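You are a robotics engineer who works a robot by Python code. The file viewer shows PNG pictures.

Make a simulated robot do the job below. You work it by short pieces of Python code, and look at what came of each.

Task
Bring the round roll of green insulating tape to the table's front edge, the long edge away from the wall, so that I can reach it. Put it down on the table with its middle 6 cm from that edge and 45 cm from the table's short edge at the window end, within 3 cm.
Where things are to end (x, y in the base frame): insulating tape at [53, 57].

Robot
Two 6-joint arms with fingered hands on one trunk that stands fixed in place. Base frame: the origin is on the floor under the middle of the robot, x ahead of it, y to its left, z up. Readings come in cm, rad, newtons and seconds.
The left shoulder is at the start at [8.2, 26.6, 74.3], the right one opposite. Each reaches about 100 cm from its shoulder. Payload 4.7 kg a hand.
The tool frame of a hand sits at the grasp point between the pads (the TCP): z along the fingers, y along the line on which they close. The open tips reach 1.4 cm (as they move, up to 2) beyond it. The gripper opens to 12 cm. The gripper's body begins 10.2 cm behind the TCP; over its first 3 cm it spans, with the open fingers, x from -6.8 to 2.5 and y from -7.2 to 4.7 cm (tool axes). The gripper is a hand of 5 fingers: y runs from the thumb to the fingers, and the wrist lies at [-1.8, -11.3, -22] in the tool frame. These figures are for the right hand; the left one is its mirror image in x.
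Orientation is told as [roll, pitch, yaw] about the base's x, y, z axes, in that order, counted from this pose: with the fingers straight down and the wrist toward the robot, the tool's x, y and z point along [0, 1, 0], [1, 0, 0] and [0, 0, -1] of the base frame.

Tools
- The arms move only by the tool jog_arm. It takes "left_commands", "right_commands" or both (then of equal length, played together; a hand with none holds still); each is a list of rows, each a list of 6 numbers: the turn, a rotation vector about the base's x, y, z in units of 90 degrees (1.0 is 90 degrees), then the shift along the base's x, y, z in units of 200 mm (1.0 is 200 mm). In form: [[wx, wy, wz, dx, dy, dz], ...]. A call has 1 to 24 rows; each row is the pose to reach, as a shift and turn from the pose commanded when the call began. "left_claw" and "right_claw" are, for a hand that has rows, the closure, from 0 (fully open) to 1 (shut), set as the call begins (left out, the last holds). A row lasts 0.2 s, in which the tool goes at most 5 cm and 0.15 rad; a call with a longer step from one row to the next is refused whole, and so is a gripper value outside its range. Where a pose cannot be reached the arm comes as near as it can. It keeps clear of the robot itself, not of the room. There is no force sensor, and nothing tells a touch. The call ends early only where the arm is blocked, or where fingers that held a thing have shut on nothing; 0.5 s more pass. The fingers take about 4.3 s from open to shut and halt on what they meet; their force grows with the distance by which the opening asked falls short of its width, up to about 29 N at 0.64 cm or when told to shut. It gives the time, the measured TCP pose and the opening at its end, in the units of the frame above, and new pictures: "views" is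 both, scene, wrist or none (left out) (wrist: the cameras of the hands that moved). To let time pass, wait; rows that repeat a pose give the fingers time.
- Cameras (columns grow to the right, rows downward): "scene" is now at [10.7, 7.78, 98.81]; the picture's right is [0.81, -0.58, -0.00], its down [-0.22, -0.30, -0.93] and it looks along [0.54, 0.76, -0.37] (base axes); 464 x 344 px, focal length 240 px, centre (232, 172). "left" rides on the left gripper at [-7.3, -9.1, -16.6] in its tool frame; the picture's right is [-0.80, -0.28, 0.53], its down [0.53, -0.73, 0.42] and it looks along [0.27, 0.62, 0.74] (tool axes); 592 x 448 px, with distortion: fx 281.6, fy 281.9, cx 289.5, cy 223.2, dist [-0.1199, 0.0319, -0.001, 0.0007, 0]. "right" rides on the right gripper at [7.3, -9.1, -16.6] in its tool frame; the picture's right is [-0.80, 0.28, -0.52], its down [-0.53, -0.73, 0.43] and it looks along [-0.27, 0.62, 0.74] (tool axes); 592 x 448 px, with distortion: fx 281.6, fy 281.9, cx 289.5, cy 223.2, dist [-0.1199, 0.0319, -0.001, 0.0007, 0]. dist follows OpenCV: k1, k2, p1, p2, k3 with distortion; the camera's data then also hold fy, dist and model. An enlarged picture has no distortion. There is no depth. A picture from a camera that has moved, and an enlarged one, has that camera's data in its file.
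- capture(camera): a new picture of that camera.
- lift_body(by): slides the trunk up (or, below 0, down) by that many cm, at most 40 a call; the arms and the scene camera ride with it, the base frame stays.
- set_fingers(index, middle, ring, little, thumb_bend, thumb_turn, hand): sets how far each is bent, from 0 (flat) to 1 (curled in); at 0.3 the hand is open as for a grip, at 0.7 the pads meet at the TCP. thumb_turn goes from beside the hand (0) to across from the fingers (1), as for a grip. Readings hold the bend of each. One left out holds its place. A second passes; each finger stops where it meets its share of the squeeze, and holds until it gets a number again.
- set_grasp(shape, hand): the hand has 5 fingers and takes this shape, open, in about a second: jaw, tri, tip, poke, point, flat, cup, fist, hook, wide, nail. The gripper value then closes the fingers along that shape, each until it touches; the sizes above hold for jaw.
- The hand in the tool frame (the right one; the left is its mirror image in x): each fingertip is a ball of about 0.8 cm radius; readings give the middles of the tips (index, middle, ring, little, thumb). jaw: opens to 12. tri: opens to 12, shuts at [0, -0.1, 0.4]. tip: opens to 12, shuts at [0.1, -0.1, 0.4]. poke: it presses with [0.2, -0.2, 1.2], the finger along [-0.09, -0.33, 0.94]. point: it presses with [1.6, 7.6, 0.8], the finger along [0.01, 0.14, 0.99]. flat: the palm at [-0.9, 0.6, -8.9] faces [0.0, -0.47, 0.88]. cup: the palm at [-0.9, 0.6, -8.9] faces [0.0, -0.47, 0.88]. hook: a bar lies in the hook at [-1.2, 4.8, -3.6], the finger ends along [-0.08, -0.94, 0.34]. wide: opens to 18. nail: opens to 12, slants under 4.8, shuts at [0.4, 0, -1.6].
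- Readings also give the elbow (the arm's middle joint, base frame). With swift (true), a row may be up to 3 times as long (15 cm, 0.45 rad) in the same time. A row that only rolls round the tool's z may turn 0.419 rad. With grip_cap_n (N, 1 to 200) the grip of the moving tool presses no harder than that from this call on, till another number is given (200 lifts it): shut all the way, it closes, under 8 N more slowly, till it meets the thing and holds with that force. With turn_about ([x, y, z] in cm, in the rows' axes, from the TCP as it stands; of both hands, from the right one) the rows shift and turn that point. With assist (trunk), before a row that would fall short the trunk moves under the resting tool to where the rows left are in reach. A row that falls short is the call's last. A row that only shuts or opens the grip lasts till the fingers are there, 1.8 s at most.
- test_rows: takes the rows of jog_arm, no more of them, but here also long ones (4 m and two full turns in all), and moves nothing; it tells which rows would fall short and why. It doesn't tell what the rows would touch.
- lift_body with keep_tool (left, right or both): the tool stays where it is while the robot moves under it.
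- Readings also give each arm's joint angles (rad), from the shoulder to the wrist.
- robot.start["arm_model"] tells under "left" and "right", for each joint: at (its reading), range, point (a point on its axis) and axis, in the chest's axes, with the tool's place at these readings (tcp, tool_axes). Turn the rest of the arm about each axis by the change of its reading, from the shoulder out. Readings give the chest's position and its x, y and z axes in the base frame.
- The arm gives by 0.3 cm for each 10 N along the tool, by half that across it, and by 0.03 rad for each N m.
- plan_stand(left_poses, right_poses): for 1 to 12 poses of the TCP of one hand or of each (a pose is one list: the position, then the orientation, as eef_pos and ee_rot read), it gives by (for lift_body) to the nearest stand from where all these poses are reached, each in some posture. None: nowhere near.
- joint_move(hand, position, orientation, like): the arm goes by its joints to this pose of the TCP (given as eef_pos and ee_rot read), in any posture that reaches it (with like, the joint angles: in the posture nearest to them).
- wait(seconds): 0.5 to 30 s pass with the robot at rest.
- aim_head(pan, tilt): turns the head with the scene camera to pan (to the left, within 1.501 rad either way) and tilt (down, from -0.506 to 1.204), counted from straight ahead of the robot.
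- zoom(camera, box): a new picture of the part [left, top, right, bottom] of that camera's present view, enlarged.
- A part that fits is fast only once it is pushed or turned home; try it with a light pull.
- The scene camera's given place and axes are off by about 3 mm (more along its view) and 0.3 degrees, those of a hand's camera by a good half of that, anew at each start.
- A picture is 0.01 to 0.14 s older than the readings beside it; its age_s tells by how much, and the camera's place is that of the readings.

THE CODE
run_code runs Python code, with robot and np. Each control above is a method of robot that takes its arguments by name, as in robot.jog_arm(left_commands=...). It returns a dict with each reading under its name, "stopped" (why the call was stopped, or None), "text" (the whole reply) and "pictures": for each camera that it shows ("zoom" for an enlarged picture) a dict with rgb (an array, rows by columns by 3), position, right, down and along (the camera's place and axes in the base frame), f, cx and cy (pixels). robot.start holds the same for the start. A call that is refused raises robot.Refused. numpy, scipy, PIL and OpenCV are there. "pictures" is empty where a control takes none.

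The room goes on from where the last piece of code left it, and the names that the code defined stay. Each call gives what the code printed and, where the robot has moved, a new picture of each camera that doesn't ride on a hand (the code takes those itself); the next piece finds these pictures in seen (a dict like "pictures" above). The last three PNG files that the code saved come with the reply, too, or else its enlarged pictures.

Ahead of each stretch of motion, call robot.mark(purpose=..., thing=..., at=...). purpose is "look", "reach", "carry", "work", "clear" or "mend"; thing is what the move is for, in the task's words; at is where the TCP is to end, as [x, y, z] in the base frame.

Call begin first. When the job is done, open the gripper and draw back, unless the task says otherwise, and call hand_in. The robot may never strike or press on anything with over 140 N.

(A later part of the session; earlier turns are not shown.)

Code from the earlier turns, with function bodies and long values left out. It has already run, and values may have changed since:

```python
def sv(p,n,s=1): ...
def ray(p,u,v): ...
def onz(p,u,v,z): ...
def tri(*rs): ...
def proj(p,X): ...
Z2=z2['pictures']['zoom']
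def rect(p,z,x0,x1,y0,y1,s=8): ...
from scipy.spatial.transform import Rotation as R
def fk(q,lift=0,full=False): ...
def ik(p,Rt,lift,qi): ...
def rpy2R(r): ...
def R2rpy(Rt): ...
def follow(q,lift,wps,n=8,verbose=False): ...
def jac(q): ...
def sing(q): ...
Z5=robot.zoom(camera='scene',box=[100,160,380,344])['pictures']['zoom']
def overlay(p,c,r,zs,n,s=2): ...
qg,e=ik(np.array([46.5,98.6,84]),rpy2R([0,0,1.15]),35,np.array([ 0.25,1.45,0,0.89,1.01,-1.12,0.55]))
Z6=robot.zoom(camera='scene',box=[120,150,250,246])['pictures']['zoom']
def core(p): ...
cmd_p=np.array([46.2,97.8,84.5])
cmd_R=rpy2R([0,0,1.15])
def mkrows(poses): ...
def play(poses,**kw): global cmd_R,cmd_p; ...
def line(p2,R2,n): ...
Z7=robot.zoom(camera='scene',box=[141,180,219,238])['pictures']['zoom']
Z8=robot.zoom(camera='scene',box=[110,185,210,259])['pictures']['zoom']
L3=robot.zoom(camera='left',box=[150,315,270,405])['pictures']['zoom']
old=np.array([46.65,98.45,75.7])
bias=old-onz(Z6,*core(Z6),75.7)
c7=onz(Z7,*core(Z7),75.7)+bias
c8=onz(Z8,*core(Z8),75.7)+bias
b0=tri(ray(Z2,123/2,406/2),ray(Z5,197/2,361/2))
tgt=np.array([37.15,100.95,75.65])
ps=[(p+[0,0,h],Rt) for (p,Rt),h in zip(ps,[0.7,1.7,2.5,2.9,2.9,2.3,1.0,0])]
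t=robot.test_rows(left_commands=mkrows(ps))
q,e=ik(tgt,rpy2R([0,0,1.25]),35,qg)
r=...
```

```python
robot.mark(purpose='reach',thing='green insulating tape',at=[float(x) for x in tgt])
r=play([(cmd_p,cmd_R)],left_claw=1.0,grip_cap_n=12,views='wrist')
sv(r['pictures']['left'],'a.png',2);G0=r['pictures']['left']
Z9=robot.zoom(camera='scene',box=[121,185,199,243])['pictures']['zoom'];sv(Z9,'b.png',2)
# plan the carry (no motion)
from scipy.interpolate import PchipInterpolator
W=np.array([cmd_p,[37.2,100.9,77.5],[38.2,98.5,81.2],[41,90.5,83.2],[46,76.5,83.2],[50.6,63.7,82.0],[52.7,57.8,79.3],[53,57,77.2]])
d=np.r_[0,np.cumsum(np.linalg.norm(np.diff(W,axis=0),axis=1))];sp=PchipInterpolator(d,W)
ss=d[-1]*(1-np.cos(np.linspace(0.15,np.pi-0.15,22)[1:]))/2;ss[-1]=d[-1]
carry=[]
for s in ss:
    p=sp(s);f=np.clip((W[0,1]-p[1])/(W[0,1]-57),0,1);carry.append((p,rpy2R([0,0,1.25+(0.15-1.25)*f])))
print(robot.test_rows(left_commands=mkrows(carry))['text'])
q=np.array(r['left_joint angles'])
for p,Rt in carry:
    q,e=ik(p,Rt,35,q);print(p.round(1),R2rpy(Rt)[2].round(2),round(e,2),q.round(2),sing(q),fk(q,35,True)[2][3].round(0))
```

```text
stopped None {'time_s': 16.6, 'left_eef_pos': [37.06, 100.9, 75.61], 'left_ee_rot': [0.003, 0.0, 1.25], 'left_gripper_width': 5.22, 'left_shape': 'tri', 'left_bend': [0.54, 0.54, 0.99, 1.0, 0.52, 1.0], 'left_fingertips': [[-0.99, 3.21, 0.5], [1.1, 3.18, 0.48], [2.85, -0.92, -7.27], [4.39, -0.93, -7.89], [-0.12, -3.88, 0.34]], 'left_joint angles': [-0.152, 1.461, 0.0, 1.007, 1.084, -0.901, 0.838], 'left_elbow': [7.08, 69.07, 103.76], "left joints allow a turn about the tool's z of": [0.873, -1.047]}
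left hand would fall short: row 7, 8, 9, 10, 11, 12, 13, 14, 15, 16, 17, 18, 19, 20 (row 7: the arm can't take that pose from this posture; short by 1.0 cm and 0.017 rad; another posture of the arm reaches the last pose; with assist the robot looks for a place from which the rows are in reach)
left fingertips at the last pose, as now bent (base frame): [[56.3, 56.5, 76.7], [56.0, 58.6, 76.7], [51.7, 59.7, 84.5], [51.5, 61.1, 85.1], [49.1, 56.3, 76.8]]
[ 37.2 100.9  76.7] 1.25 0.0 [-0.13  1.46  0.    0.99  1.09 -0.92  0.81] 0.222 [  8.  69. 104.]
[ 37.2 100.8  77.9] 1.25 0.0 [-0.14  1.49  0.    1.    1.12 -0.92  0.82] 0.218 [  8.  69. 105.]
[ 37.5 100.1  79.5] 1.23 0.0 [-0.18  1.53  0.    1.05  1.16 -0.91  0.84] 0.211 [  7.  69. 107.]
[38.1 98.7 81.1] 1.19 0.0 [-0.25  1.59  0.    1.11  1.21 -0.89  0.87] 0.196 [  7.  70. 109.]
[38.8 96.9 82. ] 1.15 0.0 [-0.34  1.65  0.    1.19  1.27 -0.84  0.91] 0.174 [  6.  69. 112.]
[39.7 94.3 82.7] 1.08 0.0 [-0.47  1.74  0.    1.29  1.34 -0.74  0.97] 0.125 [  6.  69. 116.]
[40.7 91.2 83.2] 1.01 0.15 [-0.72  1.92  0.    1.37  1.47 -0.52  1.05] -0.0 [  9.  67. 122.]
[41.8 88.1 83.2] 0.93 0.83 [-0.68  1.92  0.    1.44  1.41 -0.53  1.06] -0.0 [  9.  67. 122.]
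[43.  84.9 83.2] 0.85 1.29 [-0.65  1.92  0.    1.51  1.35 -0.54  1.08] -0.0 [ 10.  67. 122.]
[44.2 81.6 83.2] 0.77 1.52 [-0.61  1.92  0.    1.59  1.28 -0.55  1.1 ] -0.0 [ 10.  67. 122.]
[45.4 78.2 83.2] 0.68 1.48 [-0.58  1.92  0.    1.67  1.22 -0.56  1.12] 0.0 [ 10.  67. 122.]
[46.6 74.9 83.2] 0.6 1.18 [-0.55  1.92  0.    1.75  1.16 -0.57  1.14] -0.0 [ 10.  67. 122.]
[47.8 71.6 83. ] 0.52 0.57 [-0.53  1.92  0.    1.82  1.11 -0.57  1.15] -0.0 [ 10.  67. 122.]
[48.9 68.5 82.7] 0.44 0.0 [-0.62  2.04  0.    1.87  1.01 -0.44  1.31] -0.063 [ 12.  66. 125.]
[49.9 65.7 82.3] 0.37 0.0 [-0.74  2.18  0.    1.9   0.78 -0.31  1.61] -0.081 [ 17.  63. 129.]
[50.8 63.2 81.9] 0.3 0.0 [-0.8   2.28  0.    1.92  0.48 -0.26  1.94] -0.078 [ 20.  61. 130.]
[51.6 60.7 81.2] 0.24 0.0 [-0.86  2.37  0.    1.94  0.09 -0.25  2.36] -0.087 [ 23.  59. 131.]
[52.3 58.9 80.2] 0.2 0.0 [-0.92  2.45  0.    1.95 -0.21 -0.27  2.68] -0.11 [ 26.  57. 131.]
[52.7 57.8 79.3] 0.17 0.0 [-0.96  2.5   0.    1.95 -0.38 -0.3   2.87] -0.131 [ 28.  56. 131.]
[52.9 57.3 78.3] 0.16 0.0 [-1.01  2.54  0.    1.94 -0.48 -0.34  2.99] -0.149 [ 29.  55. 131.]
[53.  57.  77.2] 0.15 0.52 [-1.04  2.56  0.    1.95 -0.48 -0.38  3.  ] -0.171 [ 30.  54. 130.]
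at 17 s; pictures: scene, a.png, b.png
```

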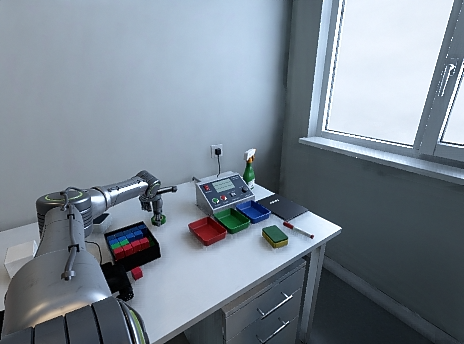

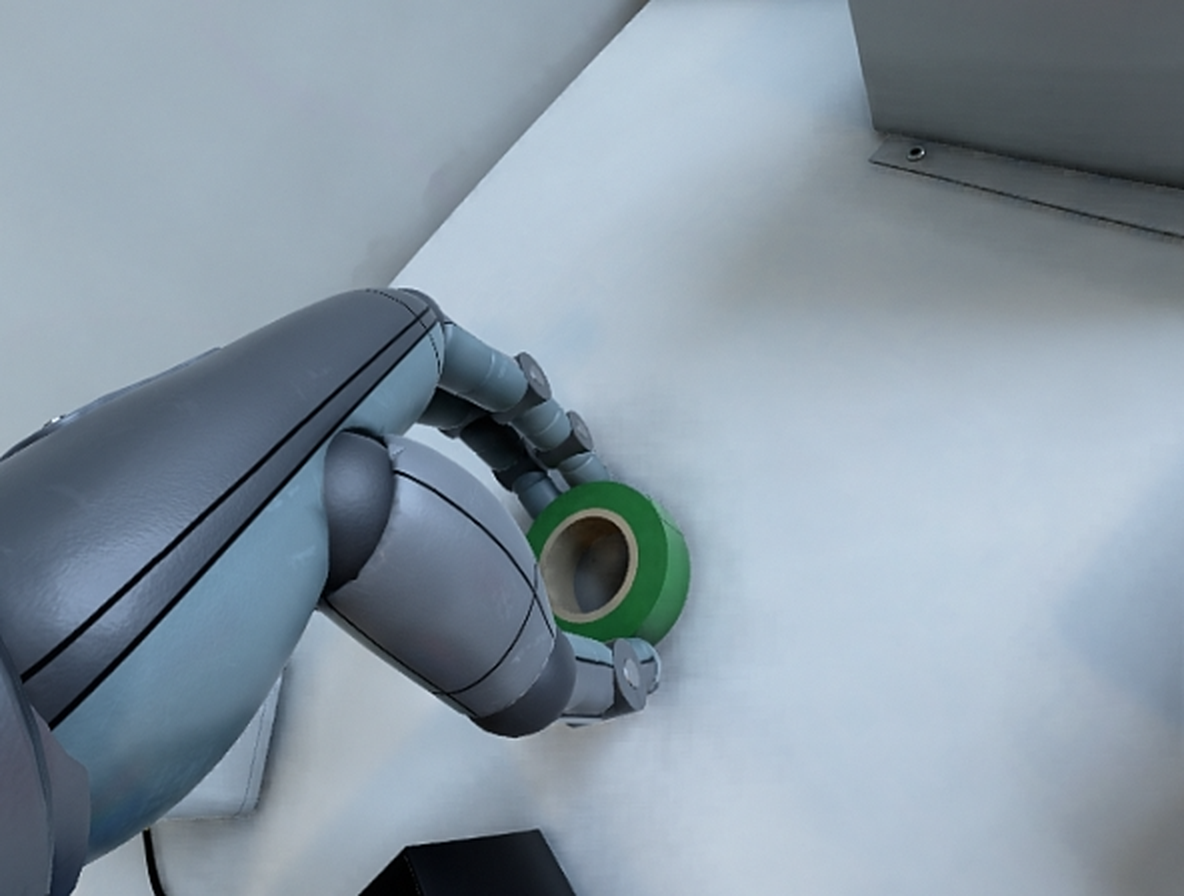

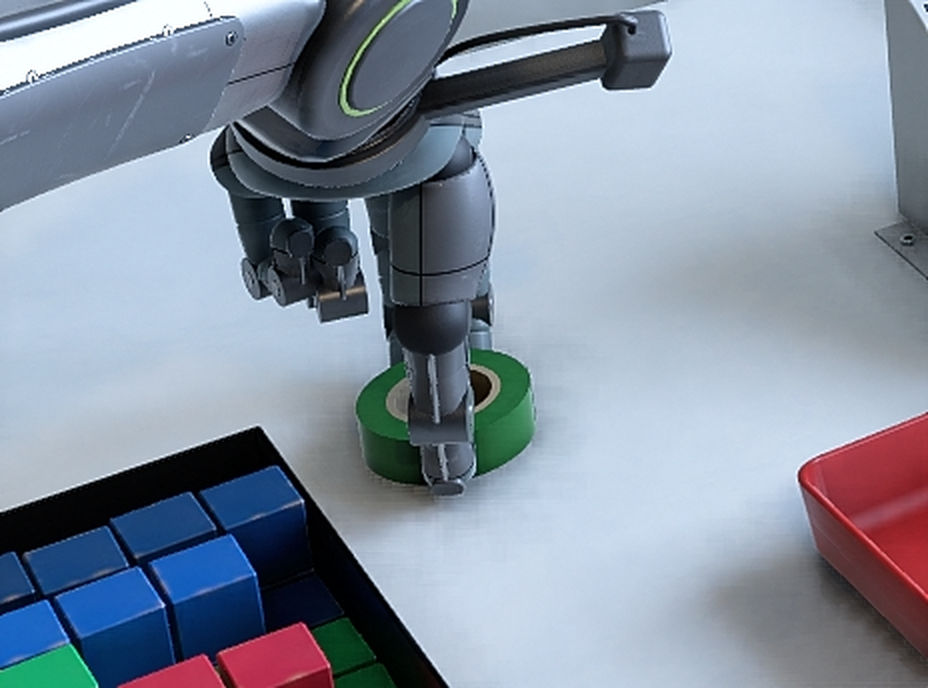

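```python
W=np.array([np.r_[cmd_p,1.25],[37.3,100.85,77.3,1.25],[39.6,98.6,80.4,1.23],[44.5,91.5,82,1.15],[49.5,77.5,82,0.9],[52,64.5,80.6,0.48],[52.8,58.3,78.6,0.24],[53,57,77.0,0.2]])
d=np.r_[0,np.cumsum(np.linalg.norm(np.diff(W[:,:3],axis=0),axis=1))];sp=PchipInterpolator(d,W)
ss=d[-1]*(1-np.cos(np.linspace(0.08,np.pi-0.08,23)[1:]))/2;ss[-1]=d[-1]
carry=[(sp(s)[:3],rpy2R([0,0,sp(s)[3]])) for s in ss]
print(robot.test_rows(left_commands=mkrows(carry))['text'])
q=np.array(r['left_joint angles'])
for p,Rt in carry:
    q,e=ik(p,Rt,35,q);print(p.round(1),R2rpy(Rt)[2].round(2),round(e,2),q.round(2),sing(q),fk(q,35,True)[2][3].round(0))
```

```text
every row is in reach
left fingertips at the last pose, as now bent (base frame): [[56.3, 56.6, 76.5], [55.9, 58.7, 76.5], [51.5, 59.7, 84.3], [51.3, 61.0, 84.9], [49.1, 56.1, 76.6]]
[ 37.2 100.9  76.3] 1.25 0.0 [-0.12  1.45  0.    0.98  1.08 -0.91  0.81] 0.224 [  8.  69. 104.]
[ 37.3 100.9  77.2] 1.25 0.0 [-0.13  1.47  0.    0.99  1.1  -0.92  0.82] 0.221 [  8.  69. 104.]
[ 37.7 100.5  78.4] 1.25 0.0 [-0.14  1.49  0.    1.02  1.11 -0.93  0.83] 0.219 [  8.  69. 105.]
[38.8 99.4 79.8] 1.24 0.0 [-0.14  1.52  0.    1.06  1.11 -0.96  0.87] 0.217 [  8.  69. 106.]
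[40.1 98.  80.7] 1.22 0.0 [-0.14  1.53  0.    1.11  1.1  -0.98  0.9 ] 0.219 [  8.  69. 107.]
[41.6 96.1 81.4] 1.2 0.0 [-0.14  1.55  0.    1.18  1.08 -1.01  0.95] 0.221 [  8.  70. 108.]
[43.3 93.6 81.9] 1.18 0.0 [-0.13  1.55  0.    1.26  1.06 -1.04  1.  ] 0.223 [  8.  70. 108.]
[44.8 90.9 82. ] 1.14 0.0 [-0.13  1.56  0.    1.34  1.03 -1.07  1.05] 0.226 [  8.  70. 108.]
[46.1 87.9 82. ] 1.1 0.0 [-0.13  1.56  0.    1.43  1.01 -1.09  1.09] 0.227 [  8.  70. 108.]
[47.4 84.6 82. ] 1.04 0.0 [-0.13  1.56  0.    1.52  0.99 -1.11  1.12] 0.227 [  8.  70. 108.]
[48.5 81.3 82. ] 0.98 0.0 [-0.12  1.55  0.    1.6   0.97 -1.13  1.14] 0.227 [  8.  70. 108.]
[49.4 77.9 82. ] 0.91 0.0 [-0.11  1.54  0.    1.68  0.95 -1.15  1.15] 0.228 [  8.  69. 107.]
[50.2 74.6 81.9] 0.82 0.0 [-0.1   1.53  0.    1.76  0.93 -1.16  1.13] 0.23 [  9.  69. 107.]
[50.8 71.3 81.6] 0.72 0.0 [-0.08  1.5   0.    1.82  0.93 -1.16  1.09] 0.235 [  9.  69. 106.]
[51.4 68.3 81.2] 0.62 0.0 [-0.07  1.47  0.    1.88  0.92 -1.16  1.02] 0.244 [  9.  69. 105.]
[51.9 65.5 80.8] 0.51 0.0 [-0.05  1.44  0.    1.92  0.92 -1.16  0.96] 0.255 [  9.  69. 103.]
[52.2 63.  80.3] 0.42 0.0 [-0.03  1.4   0.    1.96  0.92 -1.17  0.88] 0.268 [ 10.  69. 102.]
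[52.5 60.7 79.7] 0.33 0.0 [-0.01  1.36  0.    1.98  0.92 -1.18  0.81] 0.281 [ 10.  68. 100.]
[52.7 59.  79. ] 0.27 0.0 [ 0.01  1.32  0.    2.    0.92 -1.18  0.75] 0.294 [10. 68. 98.]
[52.9 58.  78.3] 0.23 0.0 [ 0.02  1.28  0.    2.01  0.91 -1.2   0.71] 0.306 [11. 68. 97.]
[52.9 57.3 77.5] 0.21 0.0 [ 0.02  1.25  0.    2.01  0.9  -1.2   0.68] 0.317 [11. 67. 96.]
[53. 57. 77.] 0.2 0.0 [ 0.02  1.23  0.    2.01  0.89 -1.21  0.66] 0.324 [11. 67. 95.]
at 17 s; pictures: scene
```

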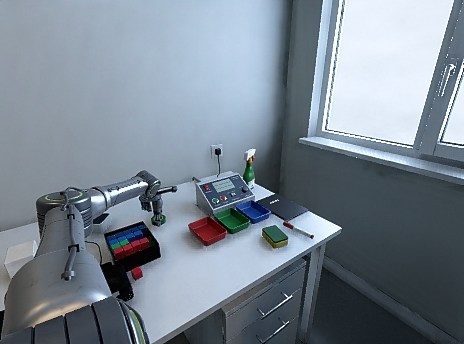

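```python
Rp=rpy2R([0,0,0.2])
ps=carry+[(np.array([53,57,76.2]),Rp),(np.array([53,57,75.65]),Rp)]
robot.mark(purpose='carry',thing='green insulating tape',at=[53,57,75.65])
r=play(ps,views='wrist')
sv(r['pictures']['left'],'a.png',2)
S=robot.capture(camera='scene')['pictures']['scene'];u,v=proj(S,[53,57,76])
Z10=robot.zoom(camera='scene',box=[int(u-39),int(v-29),int(u+39),int(v+29)])['pictures']['zoom'];sv(Z10,'b.png',2)
```

```text
stopped None {'time_s': 22.9, 'left_eef_pos': [53.08, 56.95, 75.66], 'left_ee_rot': [-0.002, 0.002, 0.199], 'left_gripper_width': 5.16, 'left_shape': 'tri', 'left_bend': [0.54, 0.54, 1.0, 1.0, 0.52, 1.0], 'left_fingertips': [[-0.99, 3.21, 0.5], [1.01, 3.16, 0.53], [3.03, -0.49, -7.82], [4.36, -0.64, -8.46], [-0.02, -4.07, 0.45]], 'left_joint angles': [0.005, 1.215, 0.0, 2.014, 0.864, -1.201, 0.665], 'left_elbow': [10.16, 66.62, 94.08], "left joints allow a turn about the tool's z of": [1.92, -0.873]}
at 23 s; pictures: scene, a.png, b.png
```

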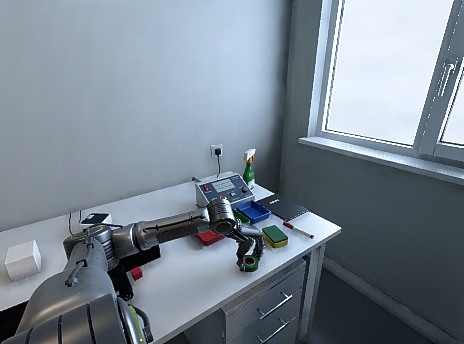

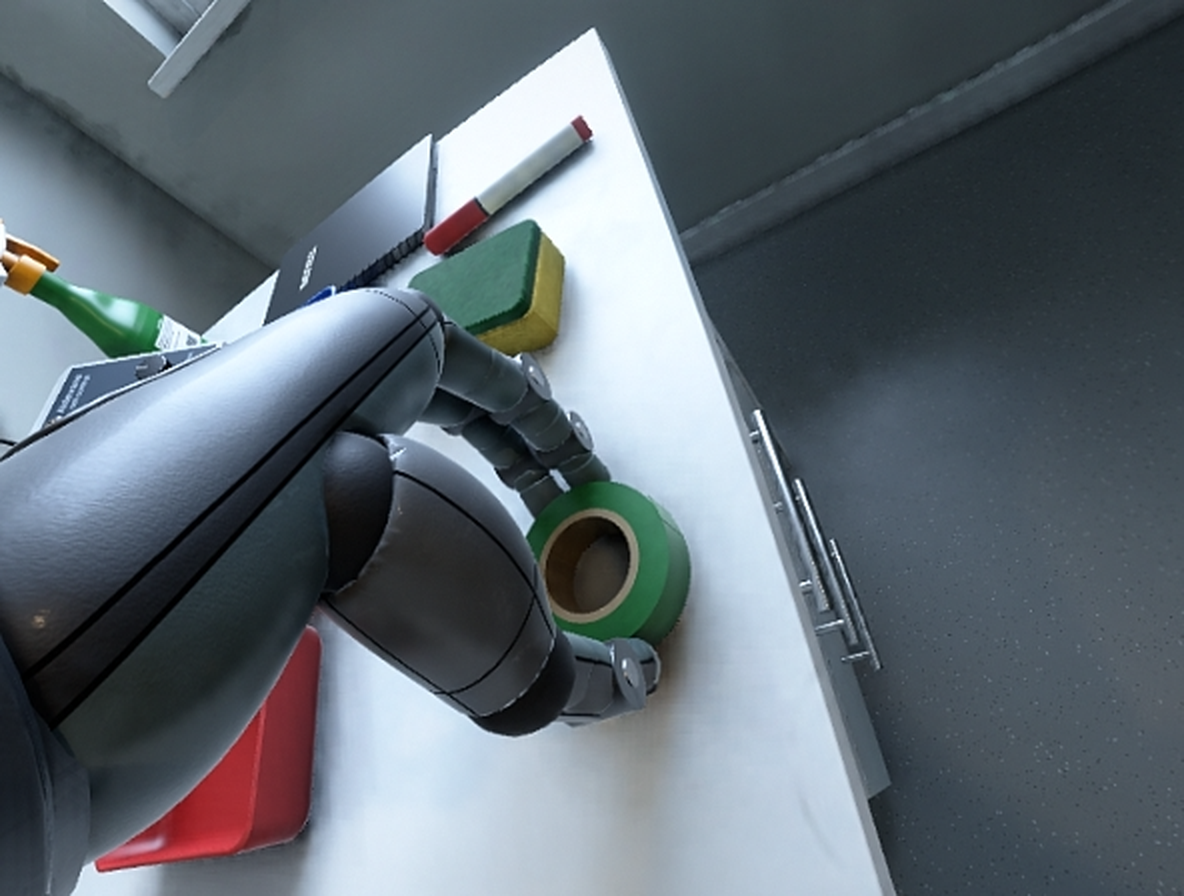

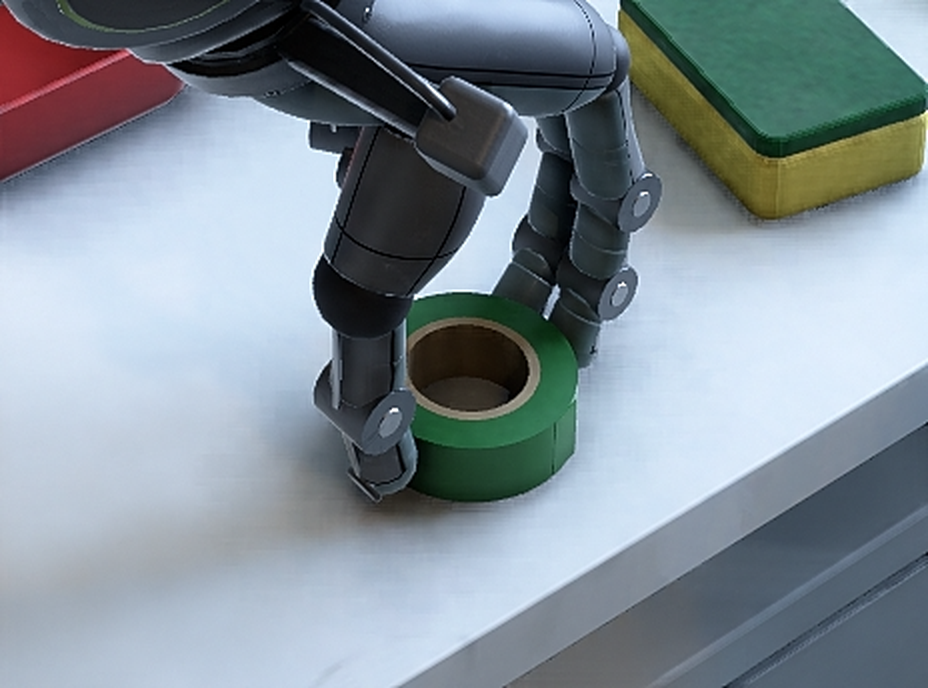

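```python
ret=[(np.array(p,float),Rp) for p in [[53,57,76.8],[53,57,79],[52.9,56.5,82],[52.6,55,85.2],[52.2,52.8,88],[51.7,50.3,90],[51.2,48.2,91.1],[51,47.2,91.5]]]
t=robot.test_rows(left_commands=mkrows(ret))['text'];print(t)
if t.startswith('every row'):
    robot.mark(purpose='clear',thing='green insulating tape',at=[51,47.2,91.5])
    r=play([(cmd_p,cmd_R)],left_claw=0.25)
    if r['left_gripper_width']>7.5:
        r=play(ret,left_claw=0.0,views='wrist')
        sv(r['pictures']['left'],'a.png',2)
        Z11=robot.zoom(camera='scene',box=[int(u-39),int(v-29),int(u+39),int(v+29)])['pictures']['zoom'];sv(Z11,'b.png',2)
        Z12=robot.zoom(camera='scene',box=[100,160,380,344])['pictures']['zoom'];sv(Z12,'c.png',2)
```

```text
every row is in reach
left fingertips at the last pose, as now bent (base frame): [[54.3, 46.8, 91.0], [53.9, 48.8, 91.0], [49.9, 50.0, 99.3], [49.5, 51.4, 99.9], [47.1, 46.4, 91.1]]
stopped None {'time_s': 24.8, 'left_eef_pos': [53.06, 56.95, 75.68], 'left_ee_rot': [-0.002, 0.002, 0.199], 'left_gripper_width': 9.16, 'left_shape': 'tri', 'left_bend': [0.4, 0.4, 0.95, 0.96, 0.39, 0.99], 'left_fingertips': [[-0.94, 5.24, 0.49], [1.15, 5.3, 0.47], [3.09, -0.78, -6.73], [4.28, -1.04, -7.38], [-0.06, -5.54, 0.38]], 'left_joint angles': [0.005, 1.215, 0.0, 2.014, 0.864, -1.199, 0.667], 'left_elbow': [10.16, 66.62, 94.08], "left joints allow a turn about the tool's z of": [1.92, -0.873]}
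stopped None {'time_s': 27.0, 'left_eef_pos': [50.98, 47.19, 91.46], 'left_ee_rot': [-0.002, 0.0, 0.199], 'left_gripper_width': 11.5, 'left_shape': 'tri', 'left_bend': [0.3, 0.3, 0.95, 0.96, 0.33, 0.98], 'left_fingertips': [[-0.97, 6.72, 0.42], [1.05, 6.8, 0.52], [2.95, -0.9, -6.65], [4.28, -1.04, -7.38], [0.0, -6.86, 0.22]], 'left_joint angles': [0.314, 1.382, 0.0, 2.313, 1.091, -1.562, 0.984], 'left_elbow': [17.02, 67.87, 103.31], "left joints allow a turn about the tool's z of": [1.92, -0.349]}
at 27 s; pictures: scene, a.png, b.png, c.png
```

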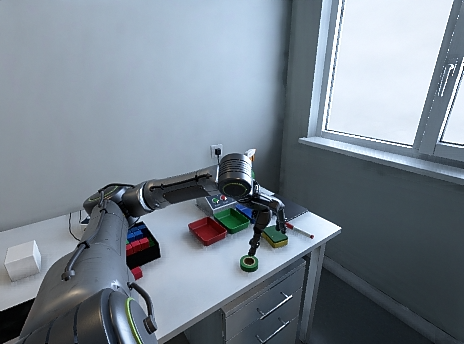

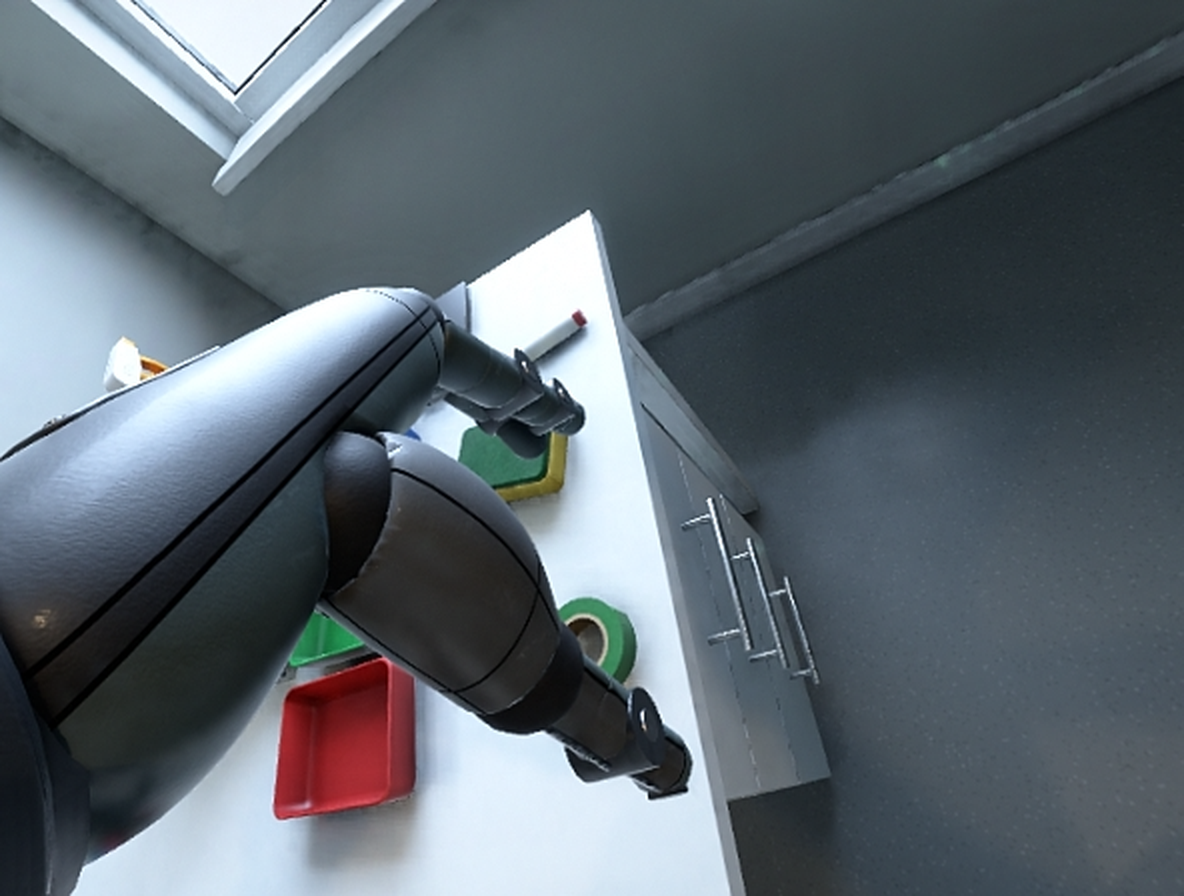

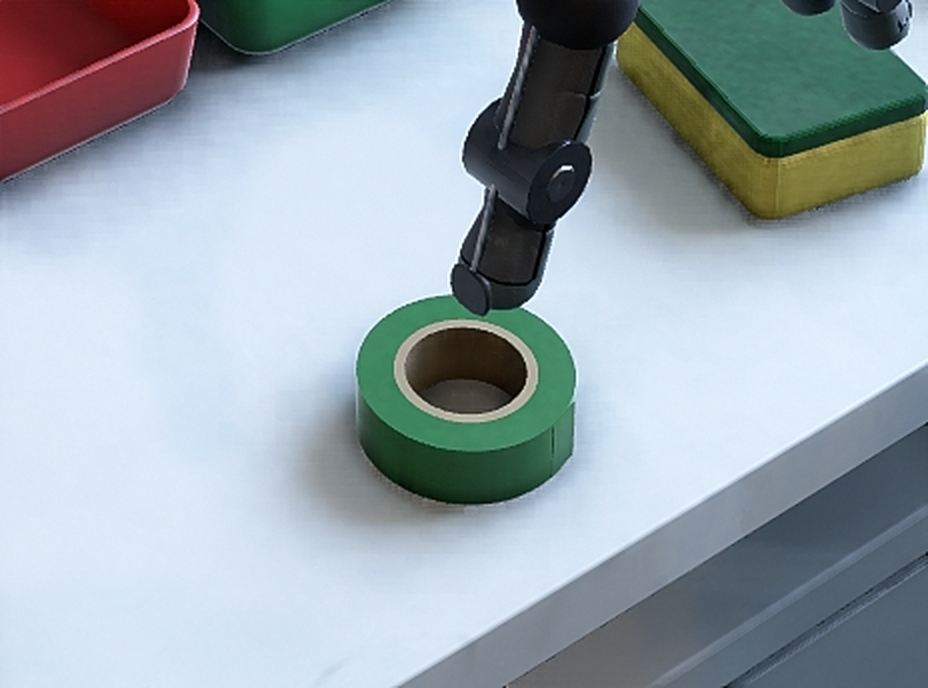

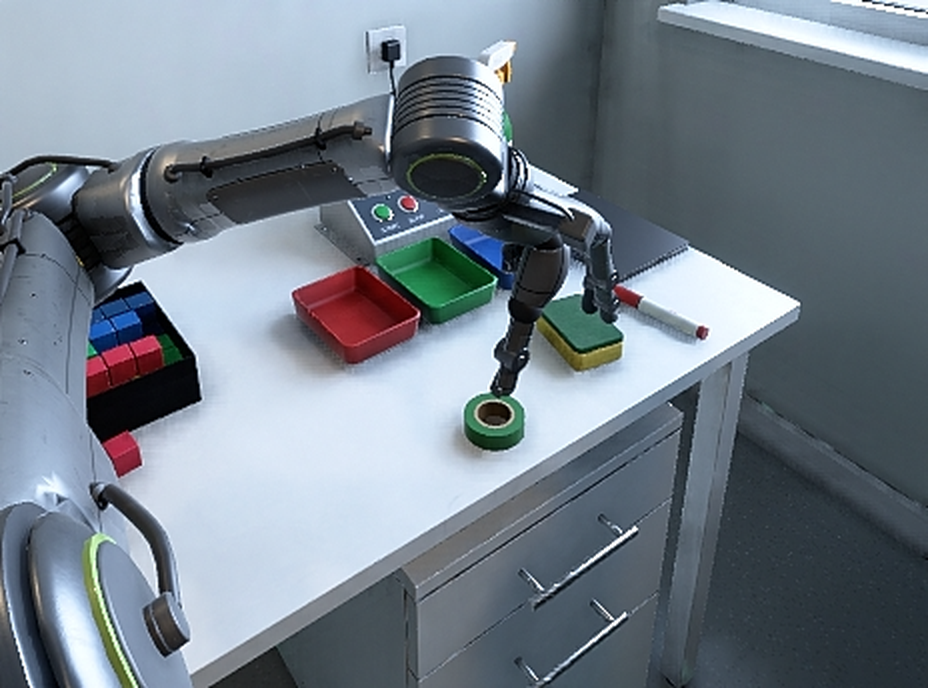

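```python
Z13=robot.zoom(camera='scene',box=[int(u-39),int(v-29),int(u+39),int(v+29)])['pictures']['zoom'];sv(Z13,'a.png',1)
c=onz(Z13,*core(Z13),75.8);e=onz(Z13,660/2,526/2,73.9);k=onz(Z12,800/2,304/2,73.9)
print(c,'front',c[1]-e[1],'short',k[0]-c[0])
```

```text
[52.55864476 56.60605131 75.8       ] front 6.082821091953576 short 45.47842505973222
at 27 s; pictures: a.png
```

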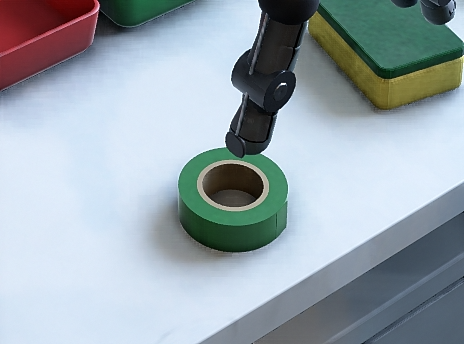

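Request:
hand_in()

```text
Handed in.
```

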